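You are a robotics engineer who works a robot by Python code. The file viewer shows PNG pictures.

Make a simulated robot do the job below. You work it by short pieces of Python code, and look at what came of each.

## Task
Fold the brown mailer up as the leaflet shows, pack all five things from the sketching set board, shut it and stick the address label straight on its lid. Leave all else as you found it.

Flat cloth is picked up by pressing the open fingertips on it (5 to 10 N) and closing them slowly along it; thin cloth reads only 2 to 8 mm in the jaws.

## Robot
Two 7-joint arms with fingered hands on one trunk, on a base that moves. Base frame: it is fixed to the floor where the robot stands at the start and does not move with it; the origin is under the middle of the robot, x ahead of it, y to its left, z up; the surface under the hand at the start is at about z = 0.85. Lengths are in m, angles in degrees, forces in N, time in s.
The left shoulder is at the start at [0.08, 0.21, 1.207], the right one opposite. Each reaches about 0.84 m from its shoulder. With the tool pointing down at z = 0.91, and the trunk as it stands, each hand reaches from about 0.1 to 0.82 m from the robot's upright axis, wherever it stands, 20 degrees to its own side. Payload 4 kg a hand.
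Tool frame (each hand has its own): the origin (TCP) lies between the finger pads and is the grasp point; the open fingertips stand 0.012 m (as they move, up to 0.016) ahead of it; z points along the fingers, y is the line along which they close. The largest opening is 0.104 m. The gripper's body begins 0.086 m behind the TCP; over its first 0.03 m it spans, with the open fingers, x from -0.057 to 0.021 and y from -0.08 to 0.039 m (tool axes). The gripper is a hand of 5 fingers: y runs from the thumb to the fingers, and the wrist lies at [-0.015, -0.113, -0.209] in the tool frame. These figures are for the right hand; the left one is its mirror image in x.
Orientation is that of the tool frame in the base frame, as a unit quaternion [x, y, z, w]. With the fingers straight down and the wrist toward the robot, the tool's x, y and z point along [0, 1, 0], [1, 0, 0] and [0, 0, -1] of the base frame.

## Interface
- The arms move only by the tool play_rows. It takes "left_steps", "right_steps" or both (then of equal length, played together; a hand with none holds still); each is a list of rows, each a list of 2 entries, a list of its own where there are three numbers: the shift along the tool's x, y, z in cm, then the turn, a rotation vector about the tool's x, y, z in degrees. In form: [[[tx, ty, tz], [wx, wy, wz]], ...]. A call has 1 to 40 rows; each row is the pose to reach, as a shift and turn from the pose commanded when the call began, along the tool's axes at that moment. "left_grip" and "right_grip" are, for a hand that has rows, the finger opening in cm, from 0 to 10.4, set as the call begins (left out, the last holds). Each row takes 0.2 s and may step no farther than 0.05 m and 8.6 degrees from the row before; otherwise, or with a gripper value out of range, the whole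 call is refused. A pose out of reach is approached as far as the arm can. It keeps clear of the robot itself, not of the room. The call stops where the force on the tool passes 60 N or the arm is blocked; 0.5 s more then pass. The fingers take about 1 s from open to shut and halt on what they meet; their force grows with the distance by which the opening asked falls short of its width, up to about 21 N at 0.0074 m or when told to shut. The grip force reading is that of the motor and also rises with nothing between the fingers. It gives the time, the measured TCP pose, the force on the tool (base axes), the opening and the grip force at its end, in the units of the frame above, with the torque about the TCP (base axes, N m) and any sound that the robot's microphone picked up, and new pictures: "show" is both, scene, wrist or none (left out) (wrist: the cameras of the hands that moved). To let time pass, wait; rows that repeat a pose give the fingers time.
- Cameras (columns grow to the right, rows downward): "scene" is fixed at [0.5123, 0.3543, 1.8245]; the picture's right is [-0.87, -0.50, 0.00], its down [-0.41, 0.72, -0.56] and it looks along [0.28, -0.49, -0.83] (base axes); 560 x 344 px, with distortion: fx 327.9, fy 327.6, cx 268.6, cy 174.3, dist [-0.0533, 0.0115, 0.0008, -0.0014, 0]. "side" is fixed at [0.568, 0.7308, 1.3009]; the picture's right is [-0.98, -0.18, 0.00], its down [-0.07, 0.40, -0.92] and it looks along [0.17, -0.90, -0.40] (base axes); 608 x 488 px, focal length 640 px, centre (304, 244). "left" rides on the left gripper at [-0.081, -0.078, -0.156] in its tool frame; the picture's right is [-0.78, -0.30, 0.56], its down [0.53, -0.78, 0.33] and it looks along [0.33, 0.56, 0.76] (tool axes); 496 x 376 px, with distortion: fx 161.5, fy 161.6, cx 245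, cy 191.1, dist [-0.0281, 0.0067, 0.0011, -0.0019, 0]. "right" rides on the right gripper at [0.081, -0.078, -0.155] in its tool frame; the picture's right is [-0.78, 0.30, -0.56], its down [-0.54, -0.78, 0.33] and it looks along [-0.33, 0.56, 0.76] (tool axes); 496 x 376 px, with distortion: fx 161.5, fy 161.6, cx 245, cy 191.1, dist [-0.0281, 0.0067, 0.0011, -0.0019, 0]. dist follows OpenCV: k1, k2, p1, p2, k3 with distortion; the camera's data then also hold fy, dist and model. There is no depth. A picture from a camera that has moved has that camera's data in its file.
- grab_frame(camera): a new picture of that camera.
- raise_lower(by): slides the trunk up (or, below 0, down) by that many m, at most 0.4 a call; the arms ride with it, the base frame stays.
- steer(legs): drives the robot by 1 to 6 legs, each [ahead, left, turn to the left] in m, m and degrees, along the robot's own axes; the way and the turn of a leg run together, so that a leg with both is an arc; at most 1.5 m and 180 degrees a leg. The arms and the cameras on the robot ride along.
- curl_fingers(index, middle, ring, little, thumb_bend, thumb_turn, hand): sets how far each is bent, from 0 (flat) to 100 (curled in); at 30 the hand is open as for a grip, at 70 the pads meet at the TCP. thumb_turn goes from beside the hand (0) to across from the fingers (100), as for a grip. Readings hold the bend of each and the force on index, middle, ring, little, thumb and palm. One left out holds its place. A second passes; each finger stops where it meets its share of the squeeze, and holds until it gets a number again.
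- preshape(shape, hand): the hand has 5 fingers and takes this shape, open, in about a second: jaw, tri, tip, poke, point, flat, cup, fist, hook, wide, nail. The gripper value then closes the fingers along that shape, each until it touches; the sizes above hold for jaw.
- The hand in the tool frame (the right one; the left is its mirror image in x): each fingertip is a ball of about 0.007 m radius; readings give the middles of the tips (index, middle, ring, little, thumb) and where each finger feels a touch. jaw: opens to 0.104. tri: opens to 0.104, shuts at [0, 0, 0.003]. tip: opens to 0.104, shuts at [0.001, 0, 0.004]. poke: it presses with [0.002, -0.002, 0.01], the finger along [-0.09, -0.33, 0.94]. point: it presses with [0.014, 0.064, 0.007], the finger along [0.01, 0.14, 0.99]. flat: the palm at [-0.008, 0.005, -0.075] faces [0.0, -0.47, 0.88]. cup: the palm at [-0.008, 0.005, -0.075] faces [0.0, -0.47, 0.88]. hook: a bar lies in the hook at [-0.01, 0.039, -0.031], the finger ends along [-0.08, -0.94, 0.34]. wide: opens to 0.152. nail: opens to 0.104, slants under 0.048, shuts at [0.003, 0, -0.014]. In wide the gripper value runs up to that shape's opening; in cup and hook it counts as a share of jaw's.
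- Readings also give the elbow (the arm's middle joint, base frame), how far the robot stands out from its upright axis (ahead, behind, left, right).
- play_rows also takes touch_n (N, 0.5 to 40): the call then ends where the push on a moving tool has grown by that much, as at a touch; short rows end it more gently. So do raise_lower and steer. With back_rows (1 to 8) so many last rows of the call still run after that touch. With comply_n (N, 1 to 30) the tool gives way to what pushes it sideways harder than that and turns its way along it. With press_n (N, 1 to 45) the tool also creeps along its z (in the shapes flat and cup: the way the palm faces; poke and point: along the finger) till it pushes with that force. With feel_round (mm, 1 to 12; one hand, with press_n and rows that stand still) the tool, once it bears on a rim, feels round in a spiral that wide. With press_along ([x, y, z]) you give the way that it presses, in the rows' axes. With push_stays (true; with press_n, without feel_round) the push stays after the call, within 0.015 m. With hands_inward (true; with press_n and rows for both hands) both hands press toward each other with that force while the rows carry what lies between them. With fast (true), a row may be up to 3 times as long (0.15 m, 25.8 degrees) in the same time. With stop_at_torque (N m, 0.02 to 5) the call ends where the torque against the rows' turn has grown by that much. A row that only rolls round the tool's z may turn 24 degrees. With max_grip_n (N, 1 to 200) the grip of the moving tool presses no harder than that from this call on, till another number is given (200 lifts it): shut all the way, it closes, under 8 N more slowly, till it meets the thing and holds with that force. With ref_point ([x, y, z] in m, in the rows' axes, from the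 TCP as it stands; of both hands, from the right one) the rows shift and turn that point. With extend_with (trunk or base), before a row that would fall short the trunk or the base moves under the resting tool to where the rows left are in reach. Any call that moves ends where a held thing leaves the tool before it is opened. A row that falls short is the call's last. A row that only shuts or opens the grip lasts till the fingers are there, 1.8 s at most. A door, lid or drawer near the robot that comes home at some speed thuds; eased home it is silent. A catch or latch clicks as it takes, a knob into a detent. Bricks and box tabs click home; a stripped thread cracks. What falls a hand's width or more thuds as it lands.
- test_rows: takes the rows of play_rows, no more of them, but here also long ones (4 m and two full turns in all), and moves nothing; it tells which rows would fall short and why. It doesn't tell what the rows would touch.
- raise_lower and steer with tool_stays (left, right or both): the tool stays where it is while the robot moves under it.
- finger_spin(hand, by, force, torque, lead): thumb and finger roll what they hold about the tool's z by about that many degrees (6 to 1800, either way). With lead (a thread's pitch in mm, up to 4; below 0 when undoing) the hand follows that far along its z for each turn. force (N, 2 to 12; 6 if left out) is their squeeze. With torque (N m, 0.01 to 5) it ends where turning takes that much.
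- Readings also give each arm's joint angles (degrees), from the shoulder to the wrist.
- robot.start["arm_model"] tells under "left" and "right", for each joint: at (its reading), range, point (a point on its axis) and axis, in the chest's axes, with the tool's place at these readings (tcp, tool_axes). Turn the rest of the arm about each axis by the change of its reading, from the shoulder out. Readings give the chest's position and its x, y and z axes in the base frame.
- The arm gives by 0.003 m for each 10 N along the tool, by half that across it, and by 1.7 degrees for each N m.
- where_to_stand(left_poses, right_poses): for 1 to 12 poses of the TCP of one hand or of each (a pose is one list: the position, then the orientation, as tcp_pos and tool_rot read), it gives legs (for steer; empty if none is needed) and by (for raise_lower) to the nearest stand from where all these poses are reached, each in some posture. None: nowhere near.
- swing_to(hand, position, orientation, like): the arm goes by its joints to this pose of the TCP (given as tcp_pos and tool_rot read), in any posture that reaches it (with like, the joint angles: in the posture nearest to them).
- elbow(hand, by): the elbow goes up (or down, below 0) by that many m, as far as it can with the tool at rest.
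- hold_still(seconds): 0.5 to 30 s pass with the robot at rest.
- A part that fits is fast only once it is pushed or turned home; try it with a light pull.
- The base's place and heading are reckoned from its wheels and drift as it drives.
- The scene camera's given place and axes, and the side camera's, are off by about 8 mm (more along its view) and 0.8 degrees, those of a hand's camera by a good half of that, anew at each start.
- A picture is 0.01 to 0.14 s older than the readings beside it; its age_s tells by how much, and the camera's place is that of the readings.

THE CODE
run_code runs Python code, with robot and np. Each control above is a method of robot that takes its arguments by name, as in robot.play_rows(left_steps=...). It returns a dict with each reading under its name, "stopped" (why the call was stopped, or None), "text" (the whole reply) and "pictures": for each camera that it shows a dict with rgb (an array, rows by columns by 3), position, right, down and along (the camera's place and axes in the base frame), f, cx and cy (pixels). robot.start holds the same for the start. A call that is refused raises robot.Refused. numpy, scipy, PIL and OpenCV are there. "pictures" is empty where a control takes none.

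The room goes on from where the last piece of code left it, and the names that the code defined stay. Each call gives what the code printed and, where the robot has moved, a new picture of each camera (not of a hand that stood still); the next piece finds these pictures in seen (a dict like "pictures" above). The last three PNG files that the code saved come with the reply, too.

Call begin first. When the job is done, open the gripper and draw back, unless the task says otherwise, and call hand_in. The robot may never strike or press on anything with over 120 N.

Request:
begin()

```text
The code runs in /workdir/runs/start0.
time_s: 0.0
left_tcp_pos: [0.5471, 0.2329, 1.0784]
left_tool_rot: [0.707, 0.707, 0.0, -0.001]
left_ft_force: [0.4, 0.0, 0.0]
left_ft_torque: [0.03, 0.01, -0.01]
left_grip_width: 0.1038
left_finger_force: 0.0
left_shape: jaw
left_bend: [30.0, 30.0, 30.0, 30.0, 30.0, 97.0]
left_finger forces: [0.0, 0.1, 0.0, 0.0, 0.0, 0.0]
left_fingertips: [[-0.006, 0.0576, 0.0021], [0.0106, 0.0588, 0.004], [0.0277, 0.06, 0.0002], [0.043, 0.0564, -0.0192], [0.0005, -0.0593, 0.0021]]
left_joint angles: [8.2, 53.8, -2.3, 98.5, 6.2, -115.2, -1.7]
left_elbow: [0.3063, 0.2455, 1.0138]
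right_tcp_pos: [0.592, -0.1695, 1.0392]
right_tool_rot: [0.707, 0.707, -0.002, -0.001]
right_ft_force: [-0.2, -0.1, 0.8]
right_ft_torque: [0.02, 0.0, -0.02]
right_grip_width: 0.1037
right_finger_force: 0.0
right_shape: jaw
right_bend: [30.0, 30.0, 30.0, 30.0, 30.0, 97.0]
right_finger forces: [0.1, 0.0, 0.0, 0.0, 0.0, 0.1]
right_fingertips: [[0.0061, 0.0574, 0.0027], [-0.011, 0.0588, 0.0036], [-0.0283, 0.059, 0.0002], [-0.0431, 0.0569, -0.0195], [0.0, -0.0584, 0.0011]]
right_joint angles: [-1.9, 51.5, -2.6, 89.4, -0.5, -103.9, 3.9]
right_elbow: [0.3021, -0.2032, 1.0041]
trunk travel left (down, up): [-0.582, 0.258]
robot x, y, heading: [-0.003, -0.0008, -0.1]
stands out: [0.668, 0.27, 0.297, 0.276]
chest position: [0.0045, 0.0, 1.2084]
chest axes: [[1.0, 0.0, -0.0031], [0.0, 1.0, -0.0002], [0.0031, 0.0002, 1.0]]
at 0 s; pictures: scene, right, left, side
```

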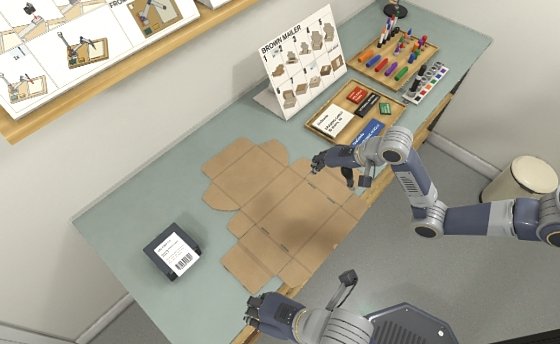

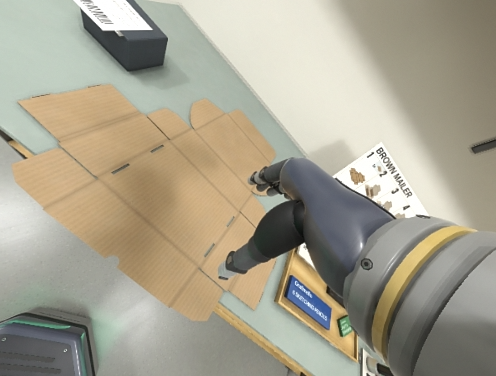

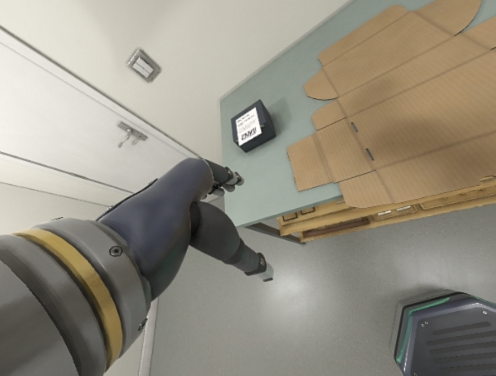

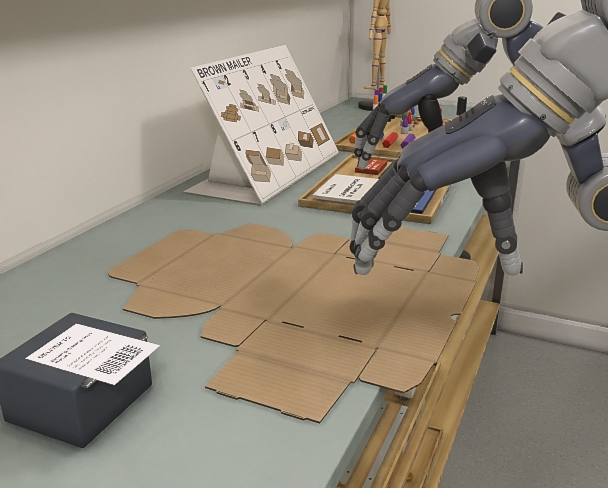

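```python
from PIL import Image
import cv2, os, json
print(robot.start.keys())
P=robot.start['pictures']
for k,v in P.items():
    print(k,{a:(b if a!='rgb' else b.shape) for a,b in v.items()})
def save(img,name,crop=None,s=2):
    if isinstance(img,dict): img=img['rgb']
    im=Image.fromarray(np.asarray(img).astype(np.uint8))
    if crop: im=im.crop(crop)
    im=im.resize((int(im.width*s),int(im.height*s)),Image.LANCZOS)
    im.save(name); return name
save(P['scene'],'a.png',s=3)
save(P['side'],'b.png',crop=(170,30,370,220),s=6)
save(P['side'],'c.png',s=2.5)
print(robot.start['arm_model'])
print(os.getcwd())
```

```text
dict_keys(['stopped', 'text', 'time_s', 'left_tcp_pos', 'left_tool_rot', 'left_ft_force', 'left_ft_torque', 'left_grip_width', 'left_finger_force', 'left_shape', 'left_bend', 'left_finger forces', 'left_fingertips', 'left_joint angles', 'left_elbow', 'right_tcp_pos', 'right_tool_rot', 'right_ft_force', 'right_ft_torque', 'right_grip_width', 'right_finger_force', 'right_shape', 'right_bend', 'right_finger forces', 'right_fingertips', 'right_joint angles', 'right_elbow', 'trunk travel left (down, up)', 'robot x, y, heading', 'stands out', 'chest position', 'chest axes', 'pictures', 'arm_model'])
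scene {'position': array([0.5123, 0.3543, 1.8245]), 'right': array([-0.8685, -0.4957,  0.    ]), 'down': array([-0.4095,  0.7173, -0.5637]), 'along': array([ 0.2795, -0.4896, -0.826 ]), 'f': 327.9, 'cx': 268.6, 'cy': 174.3, 'fy': 327.6, 'dist': array([-0.0533,  0.0115,  0.0008, -0.0014,  0.    ]), 'model': 'radial', 'age_s': 0.073, 'rgb': (344, 560, 3)}
right {'position': array([ 0.5151, -0.0873,  1.1954]), 'right': array([ 0.2962, -0.7765,  0.5562]), 'down': array([-0.7773, -0.5343, -0.332 ]), 'along': array([ 0.5549, -0.334 , -0.7619]), 'f': 161.5, 'cx': 245.0, 'cy': 191.1, 'fy': 161.6, 'dist': array([-0.0281,  0.0067,  0.0011, -0.0019,  0.    ]), 'model': 'radial', 'age_s': 0.026, 'rgb': (376, 496, 3)}
left {'position': array([0.4697, 0.1523, 1.2343]), 'right': array([-0.2976, -0.7755, -0.5568]), 'down': array([-0.7767,  0.5358, -0.3311]), 'along': array([ 0.5551,  0.3339, -0.7618]), 'f': 161.5, 'cx': 245.0, 'cy': 191.1, 'fy': 161.6, 'dist': array([-0.0281,  0.0067,  0.0011, -0.0019,  0.    ]), 'model': 'radial', 'age_s': 0.039, 'rgb': (376, 496, 3)}
side {'position': array([0.568 , 0.7308, 1.3009]), 'right': array([-0.983 , -0.1836,  0.    ]), 'down': array([-0.0738,  0.3951, -0.9156]), 'along': array([ 0.1681, -0.9001, -0.402 ]), 'f': 639.5, 'cx': 304.0, 'cy': 244.0, 'age_s': 0.086, 'rgb': (488, 608, 3)}
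{'left': {'at': [8.23, 53.84, -2.32, 98.54, 6.23, -115.22, -1.69], 'range': [[-107.0, 107.0], [-66.0, 124.0], [-147.0, 147.0], [2.0, 147.0], [-164.0, 164.0], [-115.0, 115.0], [-172.0, 172.0]], 'point': [[0.076, 0.2097, 0.0704], [0.0762, 0.2097, 0.0004], [0.1483, 0.2202, -0.0525], [0.3048, 0.2436, -0.1921], [0.3315, 0.2437, -0.0977], [0.4256, 0.2491, 0.0832], [0.468, 0.2491, 0.0275]], 'axis': [[-0.0031, -0.0002, 1.0], [0.1432, -0.9897, 0.0002], [-0.8009, -0.1157, 0.5876], [0.1195, -0.9923, -0.0325], [-0.4614, -0.0265, -0.8868], [0.0234, -0.9996, 0.0176], [-0.6058, -0.0002, 0.7956]], 'slides': [False, False, False, False, False, False, False], 'tcp': [0.5401, 0.2341, -0.1254], 'tool_axes': [[0.0, 1.0, 0.0002], [1.0, 0.0, 0.005], [0.005, 0.0002, -1.0]]}, 'right': {'at': [-1.86, 51.52, -2.62, 89.45, -0.5, -103.9, 3.89], 'range': [[-107.0, 107.0], [-66.0, 124.0], [-147.0, 147.0], [2.0, 147.0], [-164.0, 164.0], [-115.0, 115.0], [-172.0, 172.0]], 'point': [[0.076, -0.2103, 0.0703], [0.0762, -0.2103, 0.0003], [0.1468, -0.2079, -0.0555], [0.2992, -0.2039, -0.2013], [0.3436, -0.198, -0.1141], [0.4711, -0.1846, 0.0446], [0.5135, -0.1846, -0.0111]], 'axis': [[0.0031, 0.0002, -1.0], [0.0325, -0.9995, -0.0001], [0.7843, 0.0256, -0.6198], [0.0609, -0.9975, 0.0358], [0.6249, 0.0661, 0.7779], [0.0541, -0.9977, 0.0413], [0.606, -0.0001, -0.7955]], 'slides': [False, False, False, False, False, False, False], 'tcp': [0.5856, -0.1696, -0.164], 'tool_axes': [[-0.0001, 1.0, -0.0002], [1.0, 0.0001, 0.0052], [0.0052, -0.0002, -1.0]]}}
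/workdir/runs/start0
at 0 s; pictures: a.png, b.png, c.png
```

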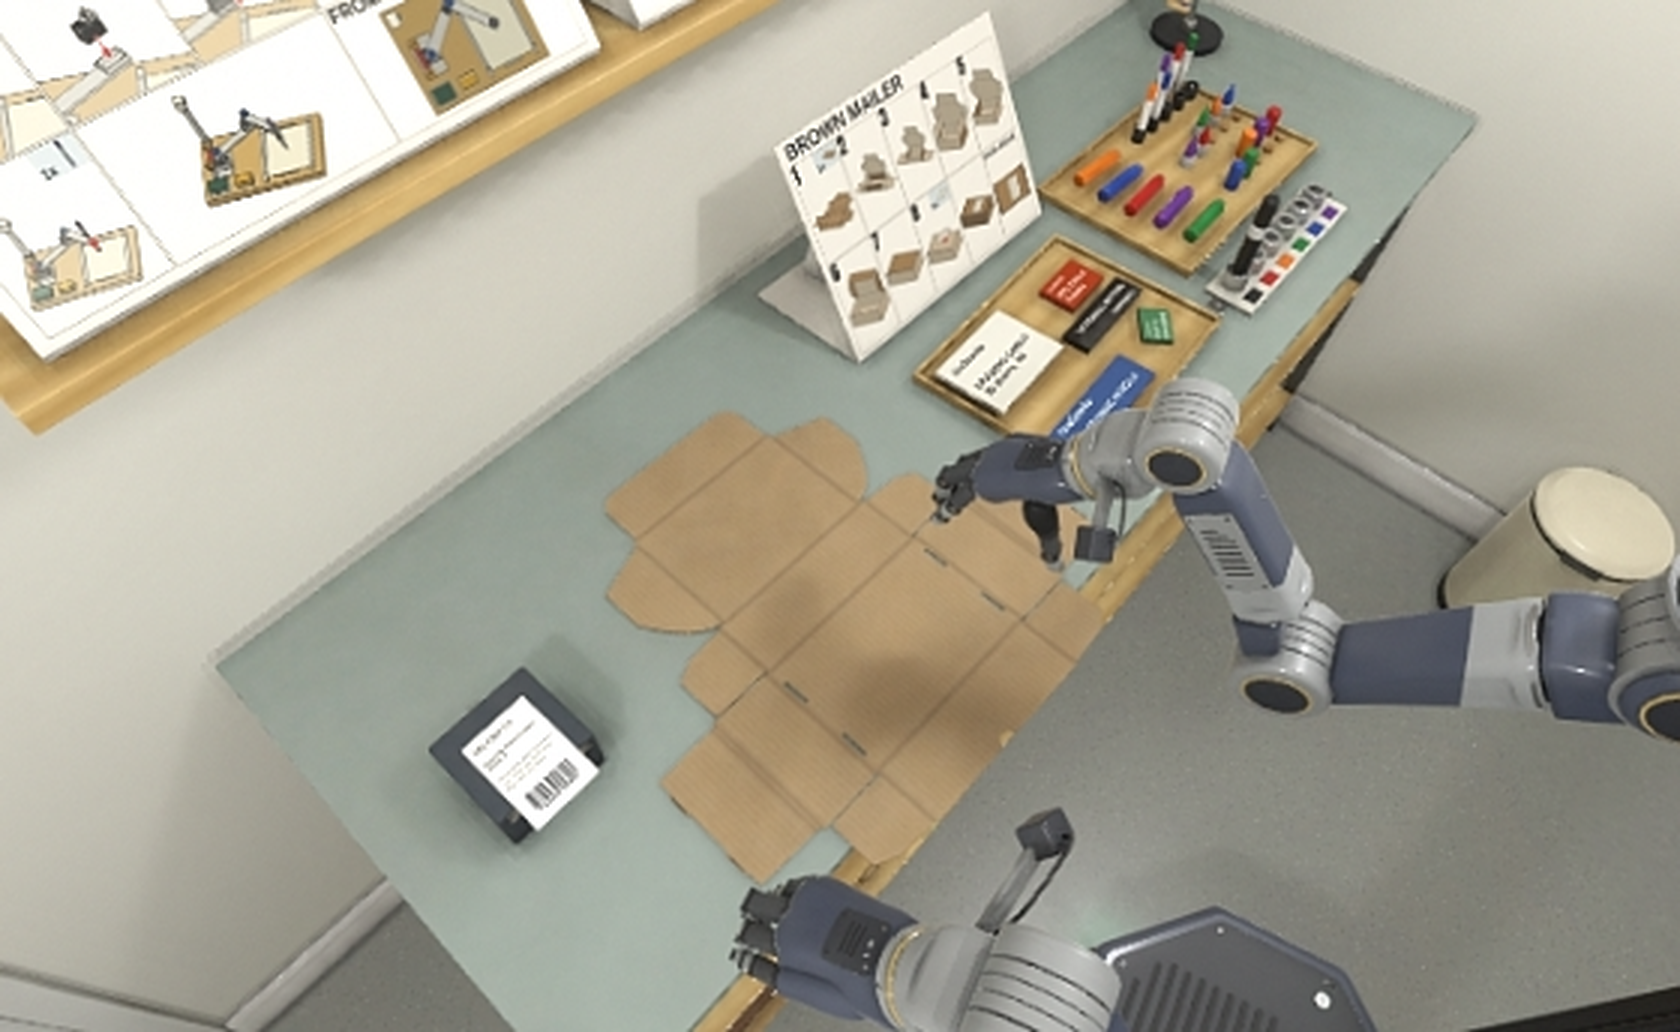

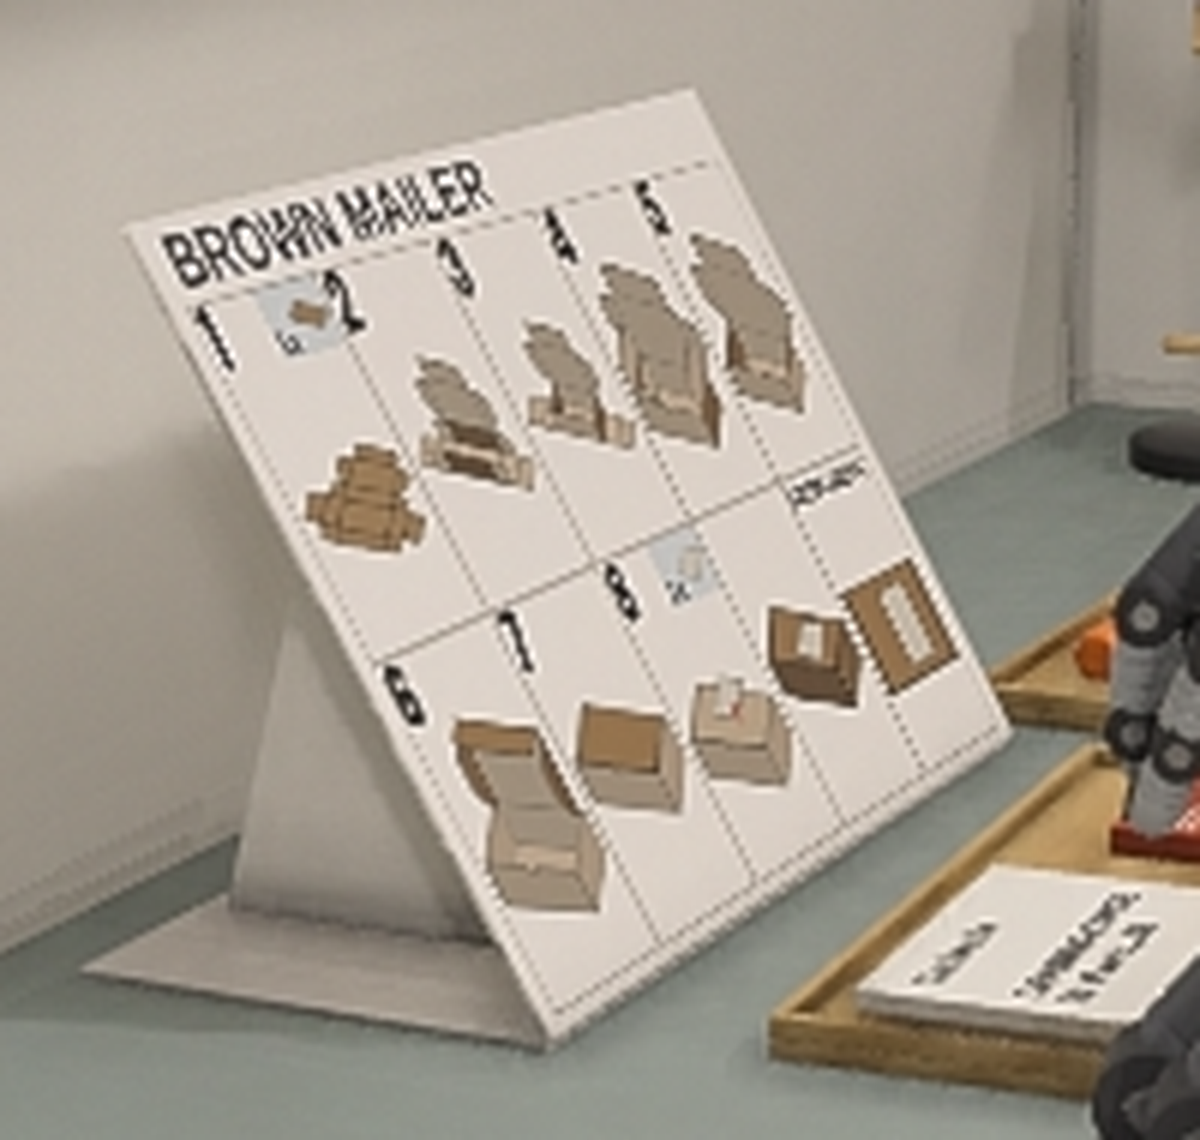

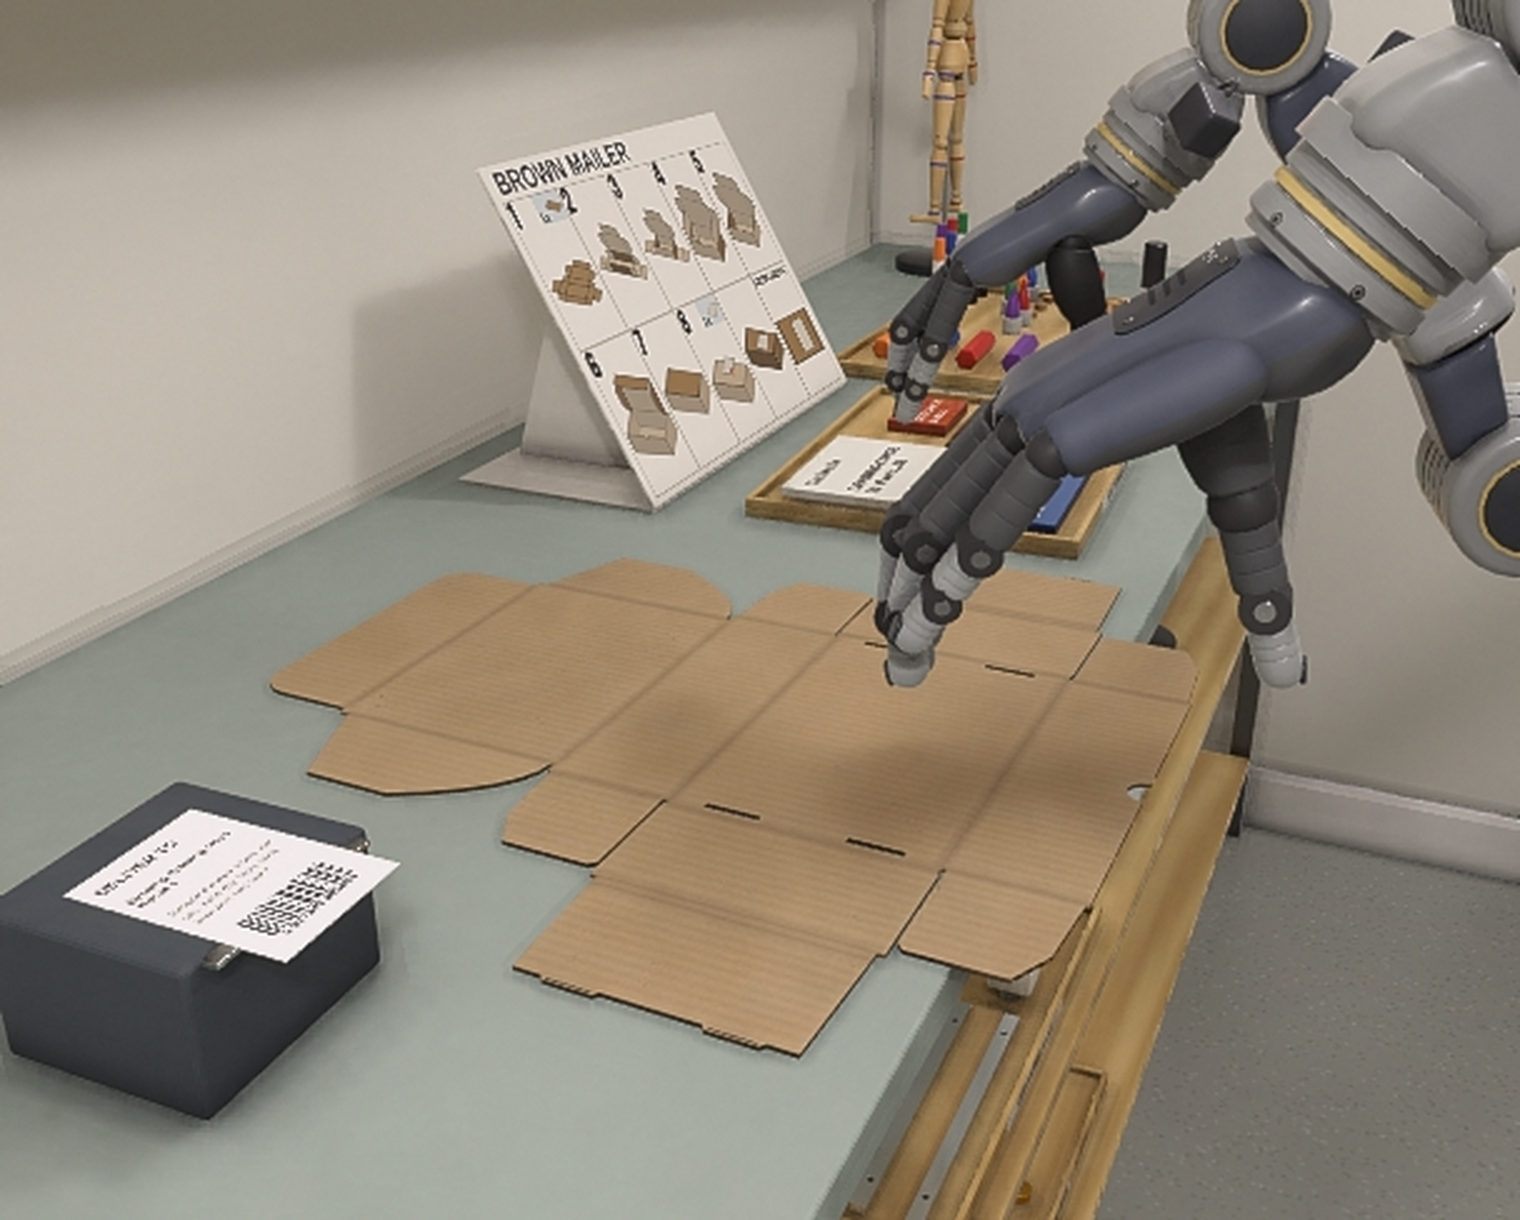

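```python
lib=r'''
import numpy as np, cv2, time
from PIL import Image, ImageDraw
from scipy.spatial.transform import Rotation as Rot
A=np.array
def unit(v):
    v=A(v,float); return v/np.linalg.norm(v)
def save(img,name,crop=None,s=2):
    if isinstance(img,dict): img=img['rgb']
    im=Image.fromarray(np.asarray(img).astype(np.uint8))
    if crop: im=im.crop(crop)
    im=im.resize((int(im.width*s),int(im.height*s)),Image.LANCZOS)
    im.save(name); return name
def Kd(c):
    K=A([[c['f'],0,c['cx']],[0,c.get('fy',c['f']),c['cy']],[0,0,1.]])
    return K,A(c.get('dist',np.zeros(5)),float)
def camR(c): return np.stack([c['right'],c['down'],c['along']],1)
def ray(c,u,v):
    K,d=Kd(c)
    p=cv2.undistortPointsIter(A([[[u,v]]],float),K,d,None,None,(3,50,1e-9))[0,0]
    return unit(camR(c)@A([p[0],p[1],1]))
def onz(c,u,v,z=0.85):
    r=ray(c,u,v); t=(z-c['position'][2])/r[2]; return A(c['position'])+t*r
def onplane(c,u,v,p0,n):
    r=ray(c,u,v); t=np.dot(A(p0)-c['position'],n)/np.dot(r,n); return A(c['position'])+t*r
def proj(c,p):
    K,d=Kd(c); p=np.atleast_2d(A(p,float))
    q=(p-c['position'])@camR(c)
    x=q[:,0]/q[:,2]; y=q[:,1]/q[:,2]; r2=x*x+y*y
    k=1+d[0]*r2+d[1]*r2*r2
    xd=x*k+2*d[2]*x*y+d[3]*(r2+2*x*x); yd=y*k+d[2]*(r2+2*y*y)+2*d[3]*x*y
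    return np.stack([K[0,0]*xd+K[0,2],K[1,1]*yd+K[1,2]],1)
def tri(obs):
    M=np.zeros((3,3)); b=np.zeros(3)
    for c,u,v in obs:
        r=ray(c,u,v); Pm=np.eye(3)-np.outer(r,r); M+=Pm; b+=Pm@c['position']
    p=np.linalg.solve(M,b)
    e=[np.linalg.norm(np.cross(p-c['position'],ray(c,u,v))) for c,u,v in obs]
    return p,A(e)
def ortho(c,name,x0,x1,y0,y1,z=0.85,res=0.0005,grid=0.05,ret=False):
    # top view: x up, y left
    xs=np.arange(x1,x0,-res); ys=np.arange(y1,y0,-res)
    X,Y=np.meshgrid(xs,ys,indexing='ij')
    pts=np.stack([X.ravel(),Y.ravel(),np.full(X.size,z)],1)
    uv=proj(c,pts).astype(np.float32).reshape(X.shape+(2,))
    im=cv2.remap(np.ascontiguousarray(c['rgb']),uv[...,0],uv[...,1],cv2.INTER_CUBIC)
    if ret: return im
    I=Image.fromarray(im); D=ImageDraw.Draw(I)
    if grid:
        for x in np.arange(np.ceil(x0/grid)*grid,x1,grid):
            r=(x1-x)/res; D.text((2,r-5),'%.2f'%x,fill=(255,0,0))
            for y in np.arange(np.ceil(y0/grid)*grid,y1,grid):
                cc=(y1-y)/res; D.line([(cc-4,r),(cc+4,r)],fill=(255,0,0)); D.line([(cc,r-4),(cc,r+4)],fill=(255,0,0))
        for y in np.arange(np.ceil(y0/grid)*grid,y1,grid):
            cc=(y1-y)/res; D.text((cc-12,2),'%.2f'%y,fill=(255,0,0))
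    I.save(name); return name
'''
open('lib.py','w').write(lib); exec(lib)
ortho(P['scene'],'a.png',0.35,1.1,-0.8,0.45,res=0.0008)
ortho(P['side'],'b.png',0.35,1.1,-0.8,0.45,res=0.0008)
ortho(P['right'],'c.png',0.35,1.1,-0.8,0.45,res=0.0008)
```

```text
at 0 s; pictures: a.png, b.png, c.png
```

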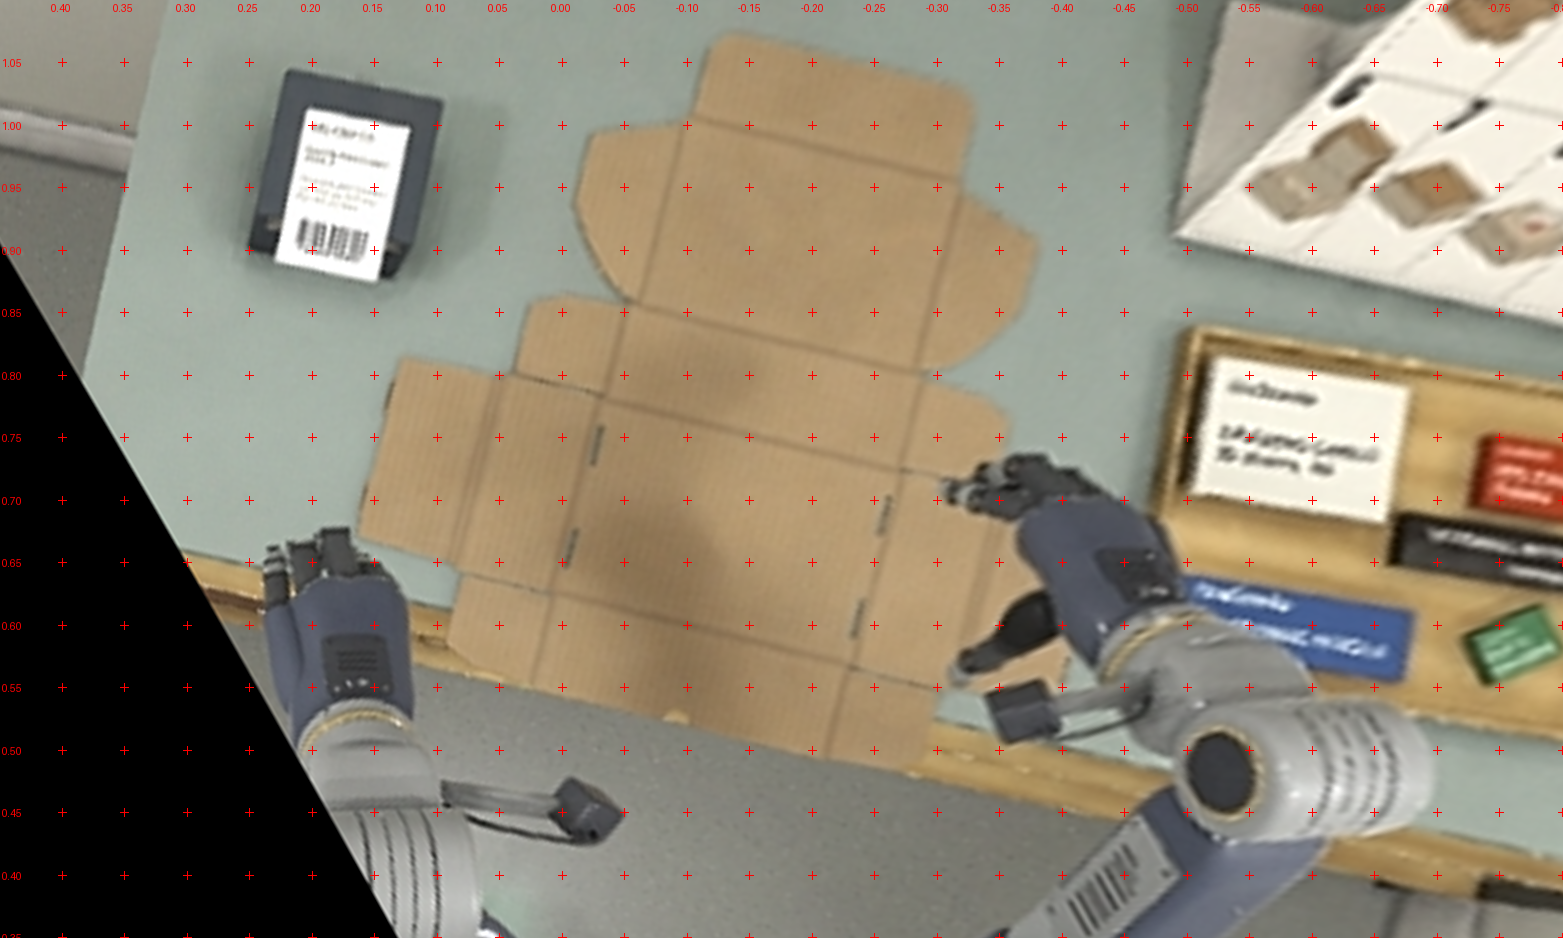

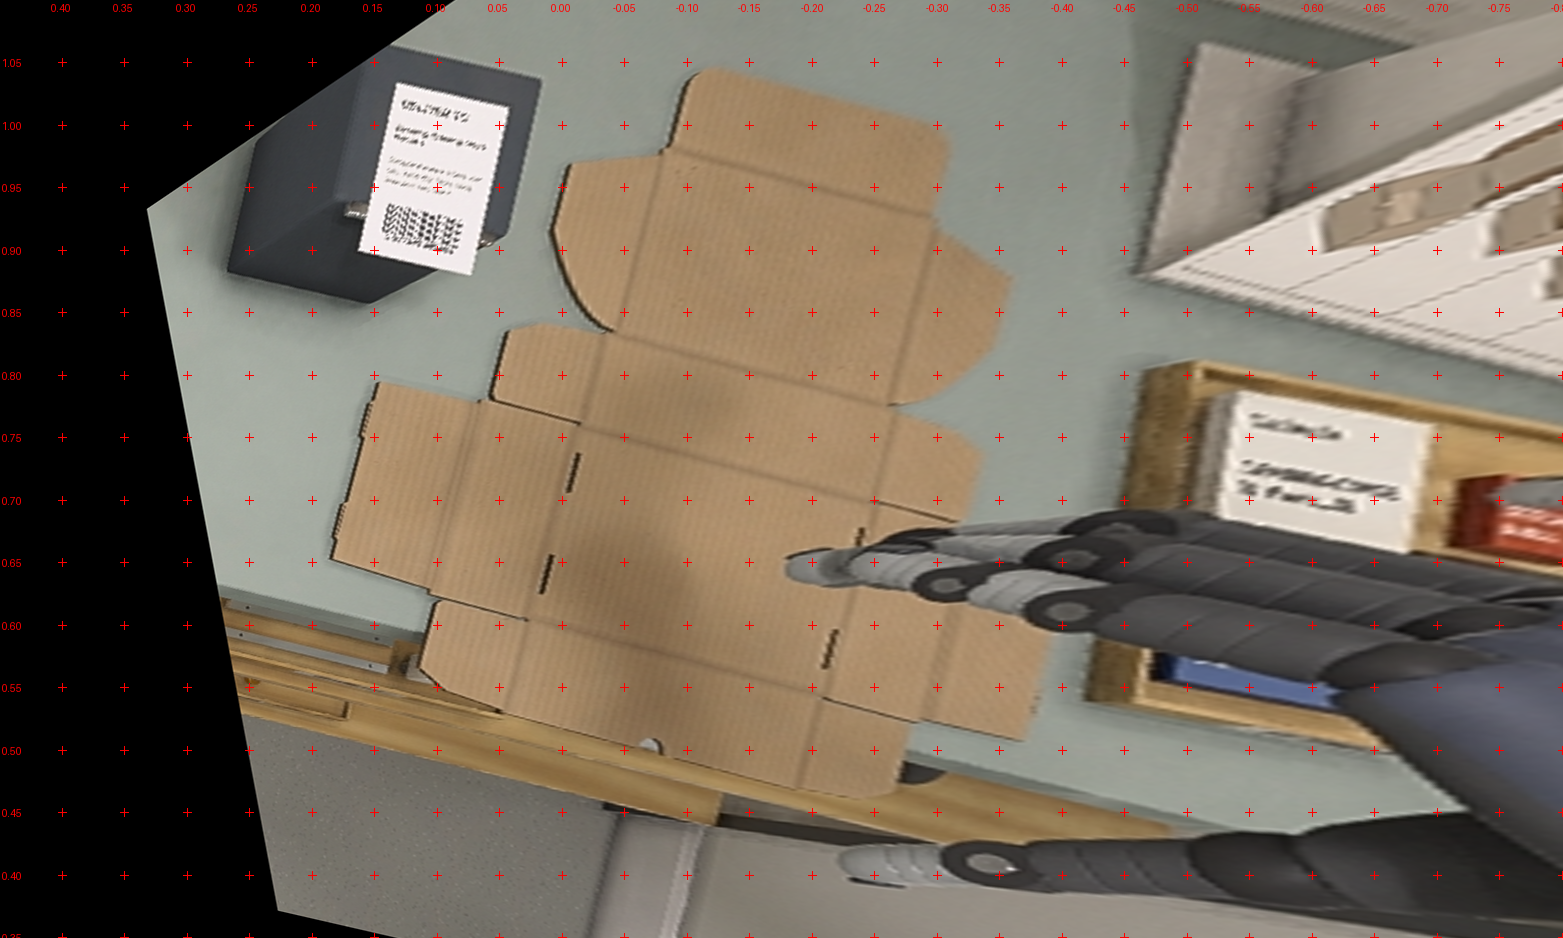

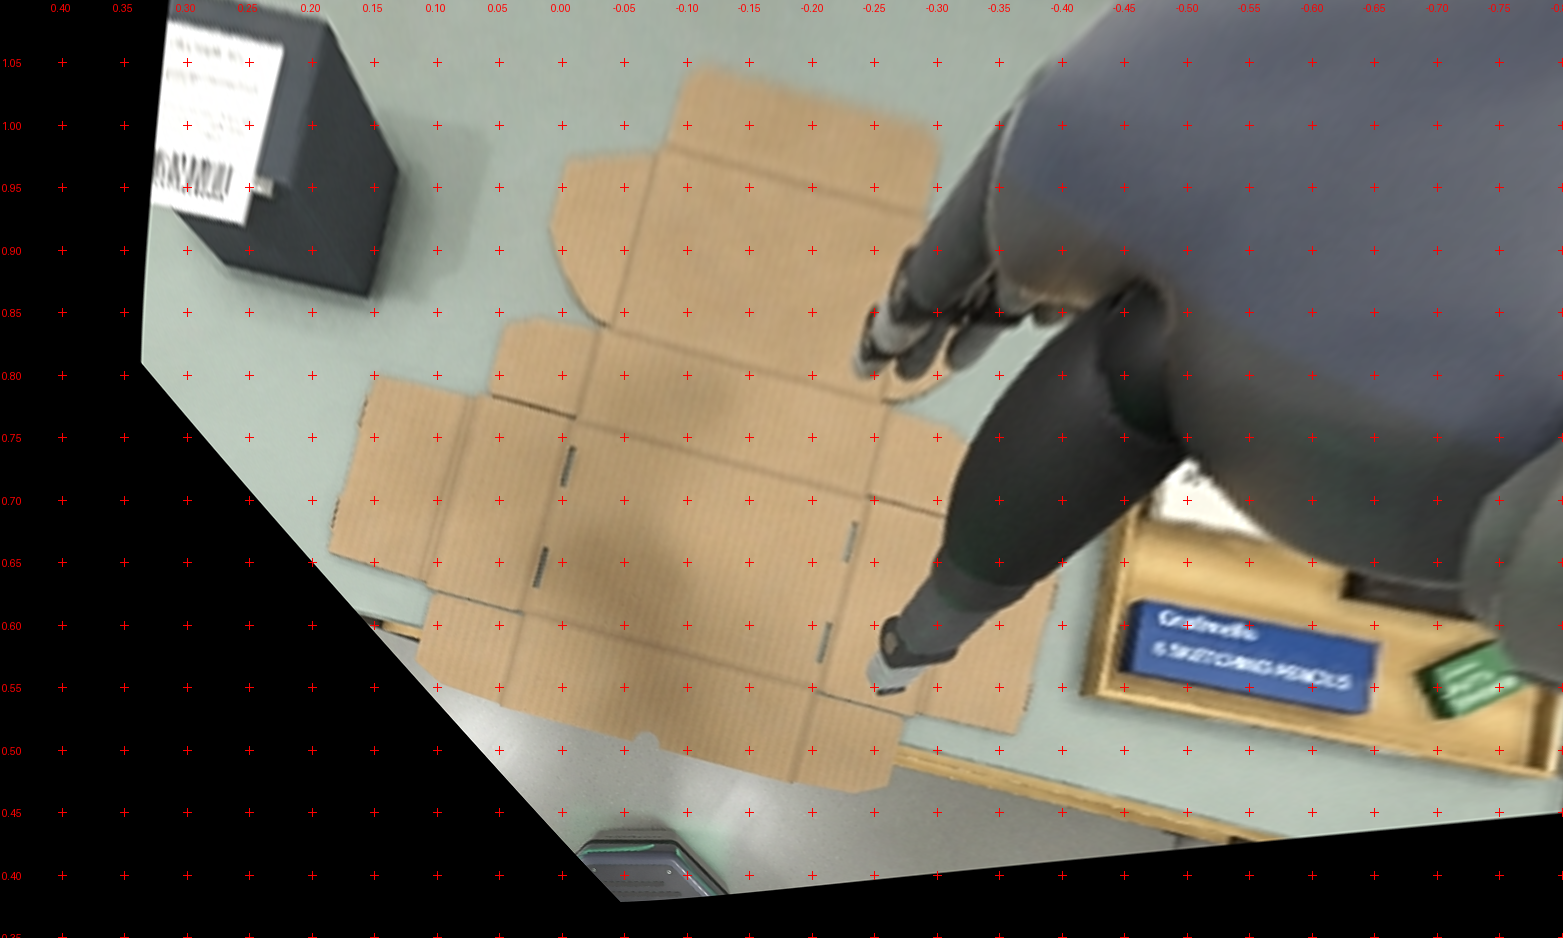

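```python
lib2=r'''
ST={'r':None,'cmd':{}}
LOG=[]
def upd(r,sync=True):
    ST['r']=r
    return r
def pose(h,r=None):
    r=r or ST['r']
    return A(r[h+'_tcp_pos'],float), Rot.from_quat(r[h+'_tool_rot']).as_matrix()
def sync(h=None):
    for k in ([h] if h else ['left','right']): ST['cmd'][k]=pose(k)
def brief(r=None,hs=('left','right')):
    r=r or ST['r']
    print('t=%.1f'%r['time_s'],'stopped:',r['stopped'], ('SOUND '+str([ (k,v) for k,v in r.items() if 'sound' in k.lower() or 'hear' in k.lower()])) if any(('sound' in k.lower() or 'hear' in k.lower()) for k in r) else '')
    for h in hs:
        print(' ',h,'p',np.round(r[h+'_tcp_pos'],4),'F',r[h+'_ft_force'],'w',r[h+'_grip_width'],'gf',r[h+'_finger_force'],'ff',r[h+'_finger forces'],'q',r[h+'_joint angles'])
def rel_row(p0,R0,p,R):
    return [list(map(float,R0.T@(p-p0)*100)),list(map(float,Rot.from_matrix(R0.T@R).as_rotvec(degrees=True)))]
def nsteps(a,b,step,ang):
    d=np.linalg.norm(b[0]-a[0]); w=np.degrees(Rot.from_matrix(a[1].T@b[1]).magnitude())
    return max(1,int(np.ceil(d/step-1e-6)),int(np.ceil(w/ang-1e-6)))
def interp(a,b,n):
    rv=Rot.from_matrix(a[1].T@b[1]).as_rotvec()
    return [(a[0]+(b[0]-a[0])*i/n,a[1]@Rot.from_rotvec(rv*i/n).as_matrix()) for i in range(1,n+1)]
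def dense(start,wps,step=0.03,ang=7):
    out=[];a=start
    for b in wps:
        b=(A(b[0],float),a[1] if b[1] is None else b[1])
        out+=interp(a,b,nsteps(a,b,step,ang)); a=b
    return out
def play(paths,grips=None,test=False,**kw):
    # paths: {hand:[(p,R),...]} dense, equal length
    n=len(next(iter(paths.values()))); r=None
    for i in range(0,n,40):
        args=dict(kw)
        for h,pl in paths.items():
            p0,R0=ST['cmd'][h]
            args[h+'_steps']=[rel_row(p0,R0,p,R) for p,R in pl[i:i+40]]
            if grips and h in grips and i==0: args[h+'_grip']=float(grips[h])
        r=robot.play_rows(**args); upd(r); LOG.append(r['text'])
        bad=r['stopped'] or kw.get('press_n') or kw.get('comply_n')
        for h,pl in paths.items():
            tgt=pl[i:i+40][-1]
            if bad or np.linalg.norm(pose(h)[0]-tgt[0])>0.012: sync(h)
            else: ST['cmd'][h]=tgt
        if r['stopped']: break
    return r
def go(h,wps,step=0.03,ang=7,grip=None,hold=0,**kw):
    if isinstance(wps,tuple): wps=[wps]
    pl=dense(ST['cmd'][h],wps,step,ang); pl+= [pl[-1]]*hold
    return play({h:pl},None if grip is None else {h:grip},**kw)
def go2(wl,wr,step=0.03,ang=7,grips=None,hold=0,**kw):
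    if isinstance(wl,tuple): wl=[wl]
    if isinstance(wr,tuple): wr=[wr]
    a=ST['cmd']['left'];b=ST['cmd']['right'];L=[];Rr=[]
    for x,y in zip(wl,wr):
        x=(A(x[0],float),a[1] if x[1] is None else x[1]); y=(A(y[0],float),b[1] if y[1] is None else y[1])
        n=max(nsteps(a,x,step,ang),nsteps(b,y,step,ang)); L+=interp(a,x,n); Rr+=interp(b,y,n); a=x;b=y
    L+=[L[-1]]*hold; Rr+=[Rr[-1]]*hold
    return play({'left':L,'right':Rr},grips,**kw)
def test(h,wps):
    if isinstance(wps,tuple): wps=[wps]
    p0,R0=ST['cmd'][h]
    r=robot.test_rows(**{h+'_steps':[rel_row(p0,R0,A(p,float),R) for p,R in wps]})
    return r['text']
def Rx(a): return Rot.from_euler('x',a,degrees=True).as_matrix()
def Ry(a): return Rot.from_euler('y',a,degrees=True).as_matrix()
def Rz(a): return Rot.from_euler('z',a,degrees=True).as_matrix()
RD=A([[0,1,0],[1,0,0],[0,0,-1.]]).T
def frame(z,y):
    z=unit(z); y=A(y,float); y=unit(y-z*np.dot(y,z)); return np.stack([np.cross(y,z),y,z],1)
def grab(c):
    r=robot.grab_frame(camera=c); return r['pictures'][c]
def still(t=0.5):
    return upd(robot.hold_still(seconds=t))
'''
open('lib2.py','w').write(lib2); exec(lib2)
upd(robot.start); sync()
for n,a,b in [('TL',(776,148),(478,167)),('TR',(990,12),(713,113)),('BL',(860,360),(655,512)),('BR',(1040,215),(846,381))]:
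    print(n,tri([(P['scene'],a[0]/3-.33,a[1]/3-.33),(P['side'],b[0]/2.5-.3,b[1]/2.5-.3)]))
save(P['left'],'a.png',s=3)
save(P['right'],'b.png',s=3)
```

```text
TL (array([ 1.04227921, -0.51996174,  1.11472999]), array([0.01040168, 0.01040168]))
TR (array([ 0.9446341 , -0.94374999,  1.1121324 ]), array([0.0141492, 0.0141492]))
BL (array([ 0.90361583, -0.50394756,  0.83628305]), array([0.01406027, 0.01406027]))
BR (array([ 0.79871818, -0.90532153,  0.84663223]), array([0.0172713, 0.0172713]))
at 0 s; pictures: a.png, b.png
```

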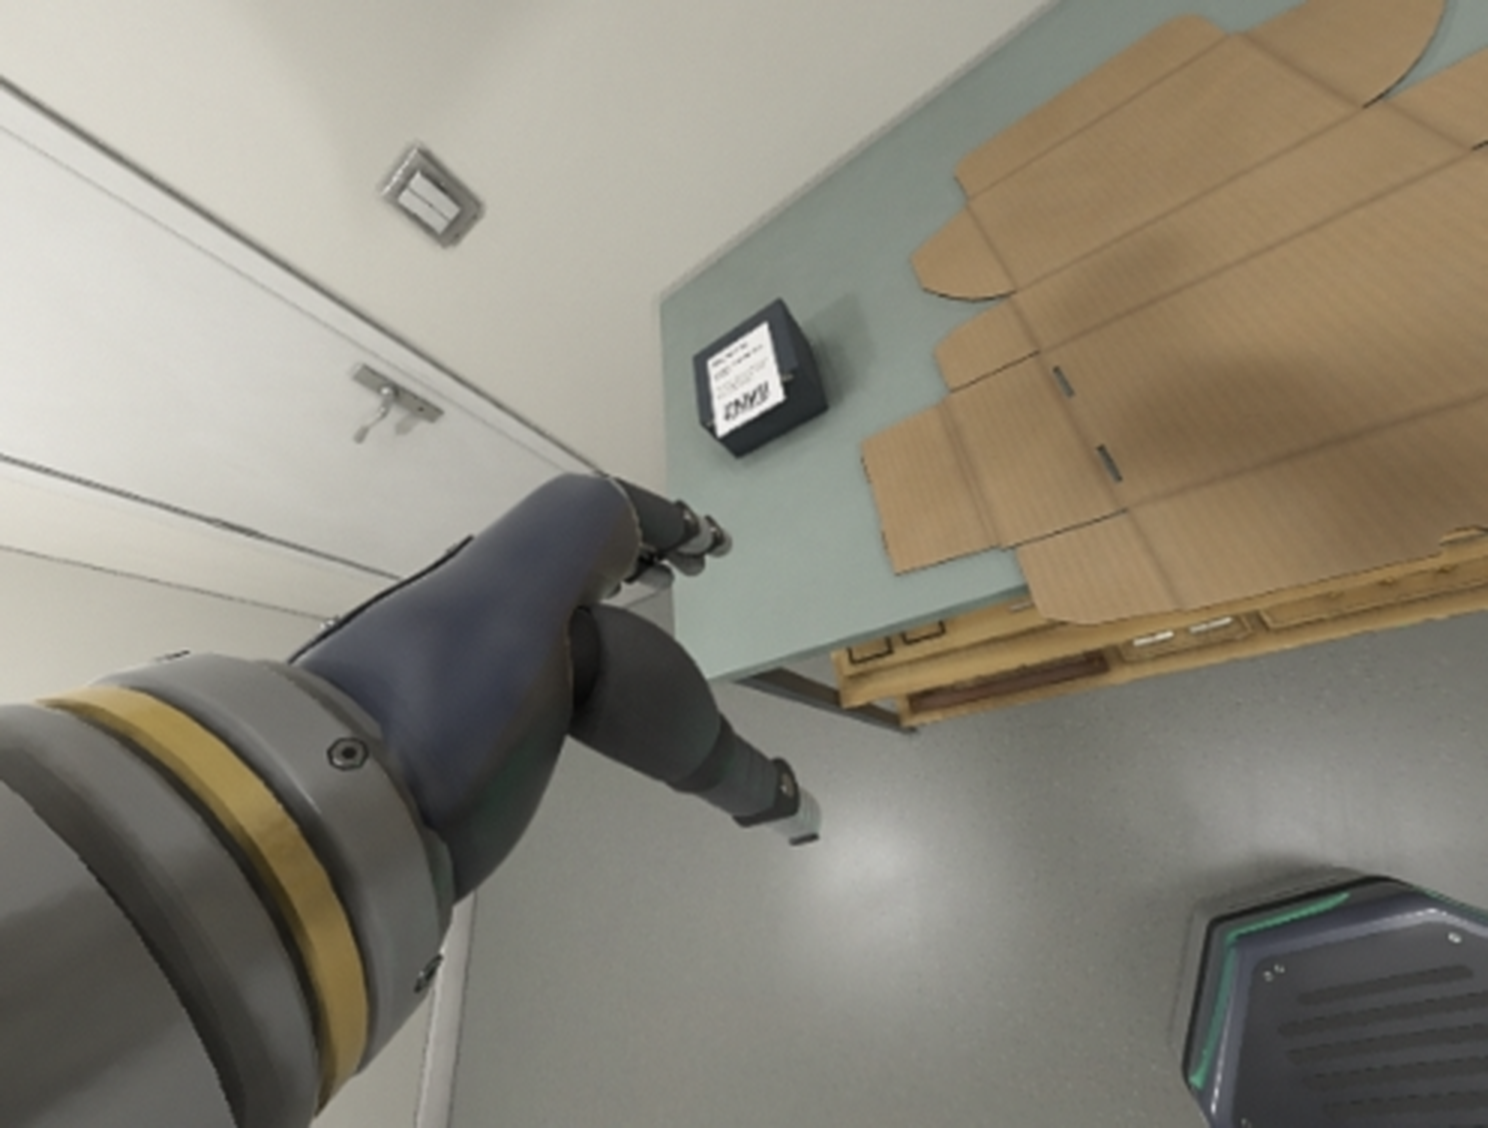

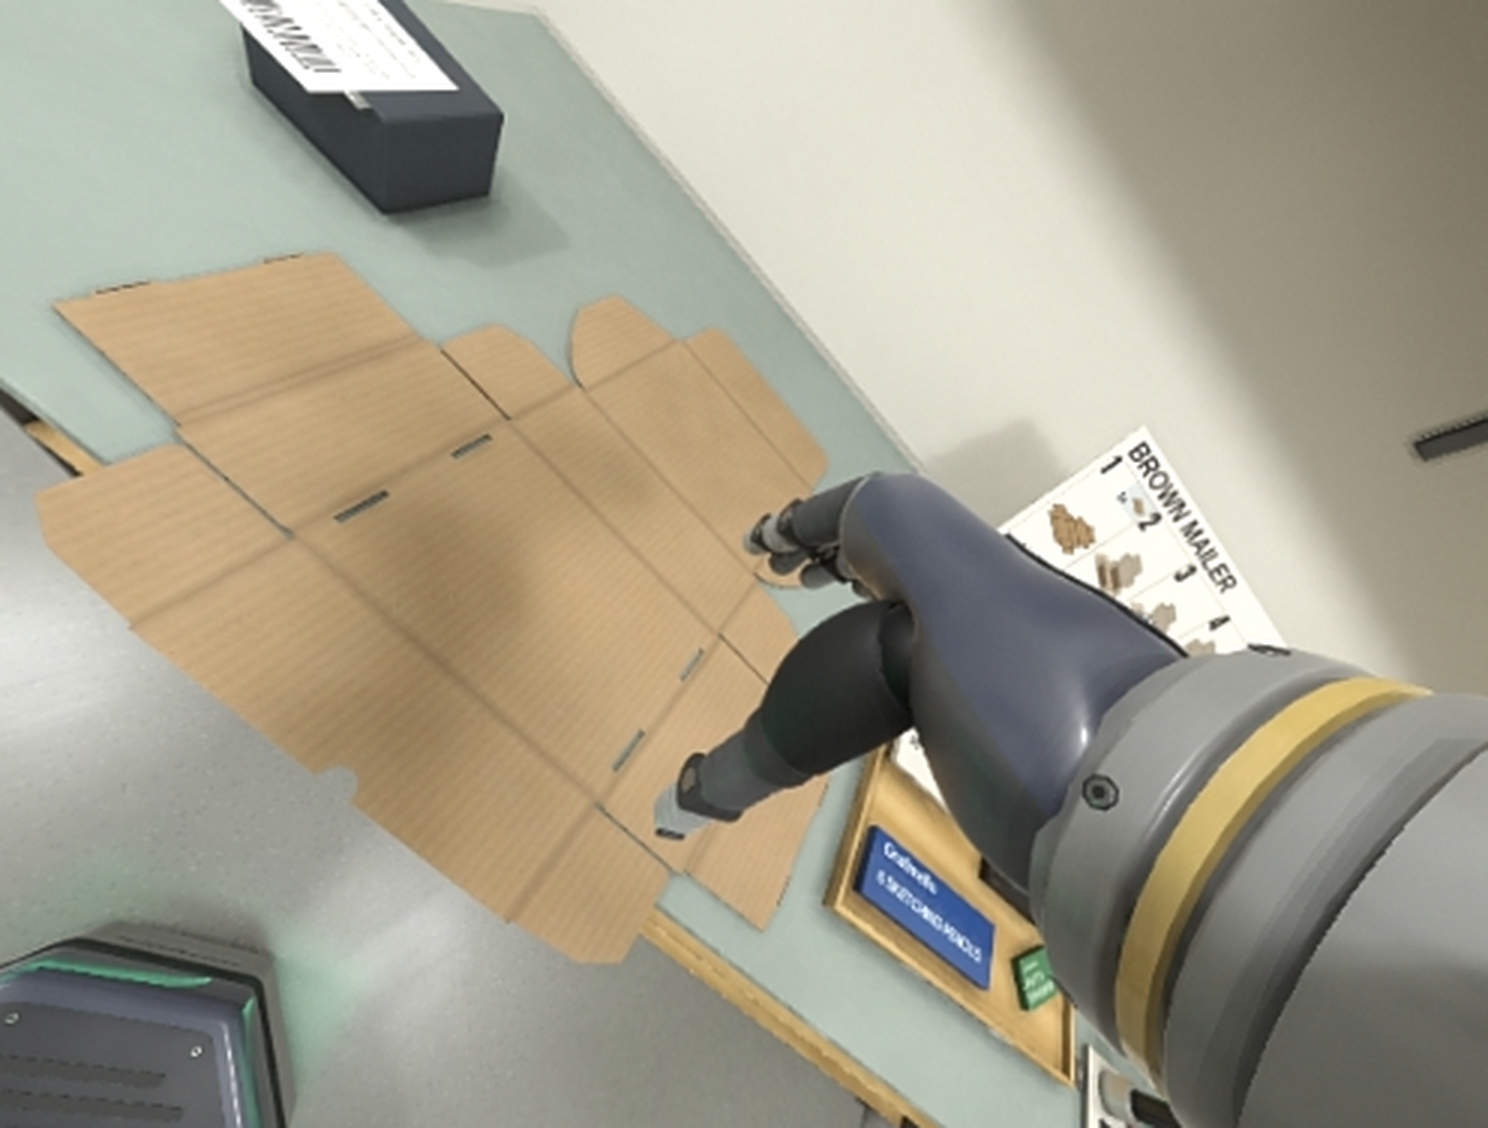

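```python
r=upd(robot.steer(legs=[[0,0,-13.3],[0.12,0.04,0]])); sync(); print(r['text'])
```

```text
time_s: 2.8
left_tcp_pos: [0.7123, 0.1101, 1.0791]
left_tool_rot: [0.786, 0.618, -0.001, -0.001]
left_ft_force: [-0.7, 0.6, -0.3]
left_ft_torque: [0.01, 0.0, -0.01]
left_grip_width: 0.1038
left_finger_force: 0.0
left_shape: jaw
left_bend: [30.0, 30.0, 30.0, 30.0, 30.0, 97.0]
left_finger forces: [0.0, 0.0, 0.0, 0.0, 0.0, 0.0]
left_fingertips: [[-0.006, 0.0576, 0.0021], [0.0106, 0.0588, 0.004], [0.0277, 0.06, 0.0002], [0.043, 0.0564, -0.0192], [0.0005, -0.0593, 0.0021]]
left_joint angles: [8.2, 53.9, -2.3, 98.6, 6.2, -115.3, -1.7]
left_elbow: [0.4812, 0.1768, 1.0129]
right_tcp_pos: [0.6603, -0.2931, 1.0396]
right_tool_rot: [0.787, 0.617, 0.0, -0.001]
right_ft_force: [0.5, 0.0, 0.1]
right_ft_torque: [0.03, 0.03, 0.02]
right_grip_width: 0.1038
right_finger_force: 0.0
right_shape: jaw
right_bend: [30.0, 30.0, 30.0, 30.0, 30.0, 97.0]
right_finger forces: [0.0, 0.1, 0.1, 0.0, 0.0, 0.1]
right_fingertips: [[0.0061, 0.0574, 0.0027], [-0.011, 0.0588, 0.0036], [-0.0283, 0.059, 0.0002], [-0.0431, 0.0569, -0.0195], [0.0, -0.0584, 0.0011]]
right_joint angles: [-1.9, 51.5, -2.6, 89.5, -0.5, -104.0, 3.9]
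right_elbow: [0.3719, -0.2551, 1.0068]
trunk travel left (down, up): [-0.582, 0.258]
robot x, y, heading: [0.1246, 0.011, -13.7]
stands out: [0.668, 0.27, 0.297, 0.276]
chest position: [0.1298, 0.01, 1.2069]
chest axes: [[0.9717, -0.2361, -0.0032], [0.2361, 0.9717, -0.0003], [0.0031, -0.0005, 1.0]]
at 3 s; pictures: scene, right, left, side
```

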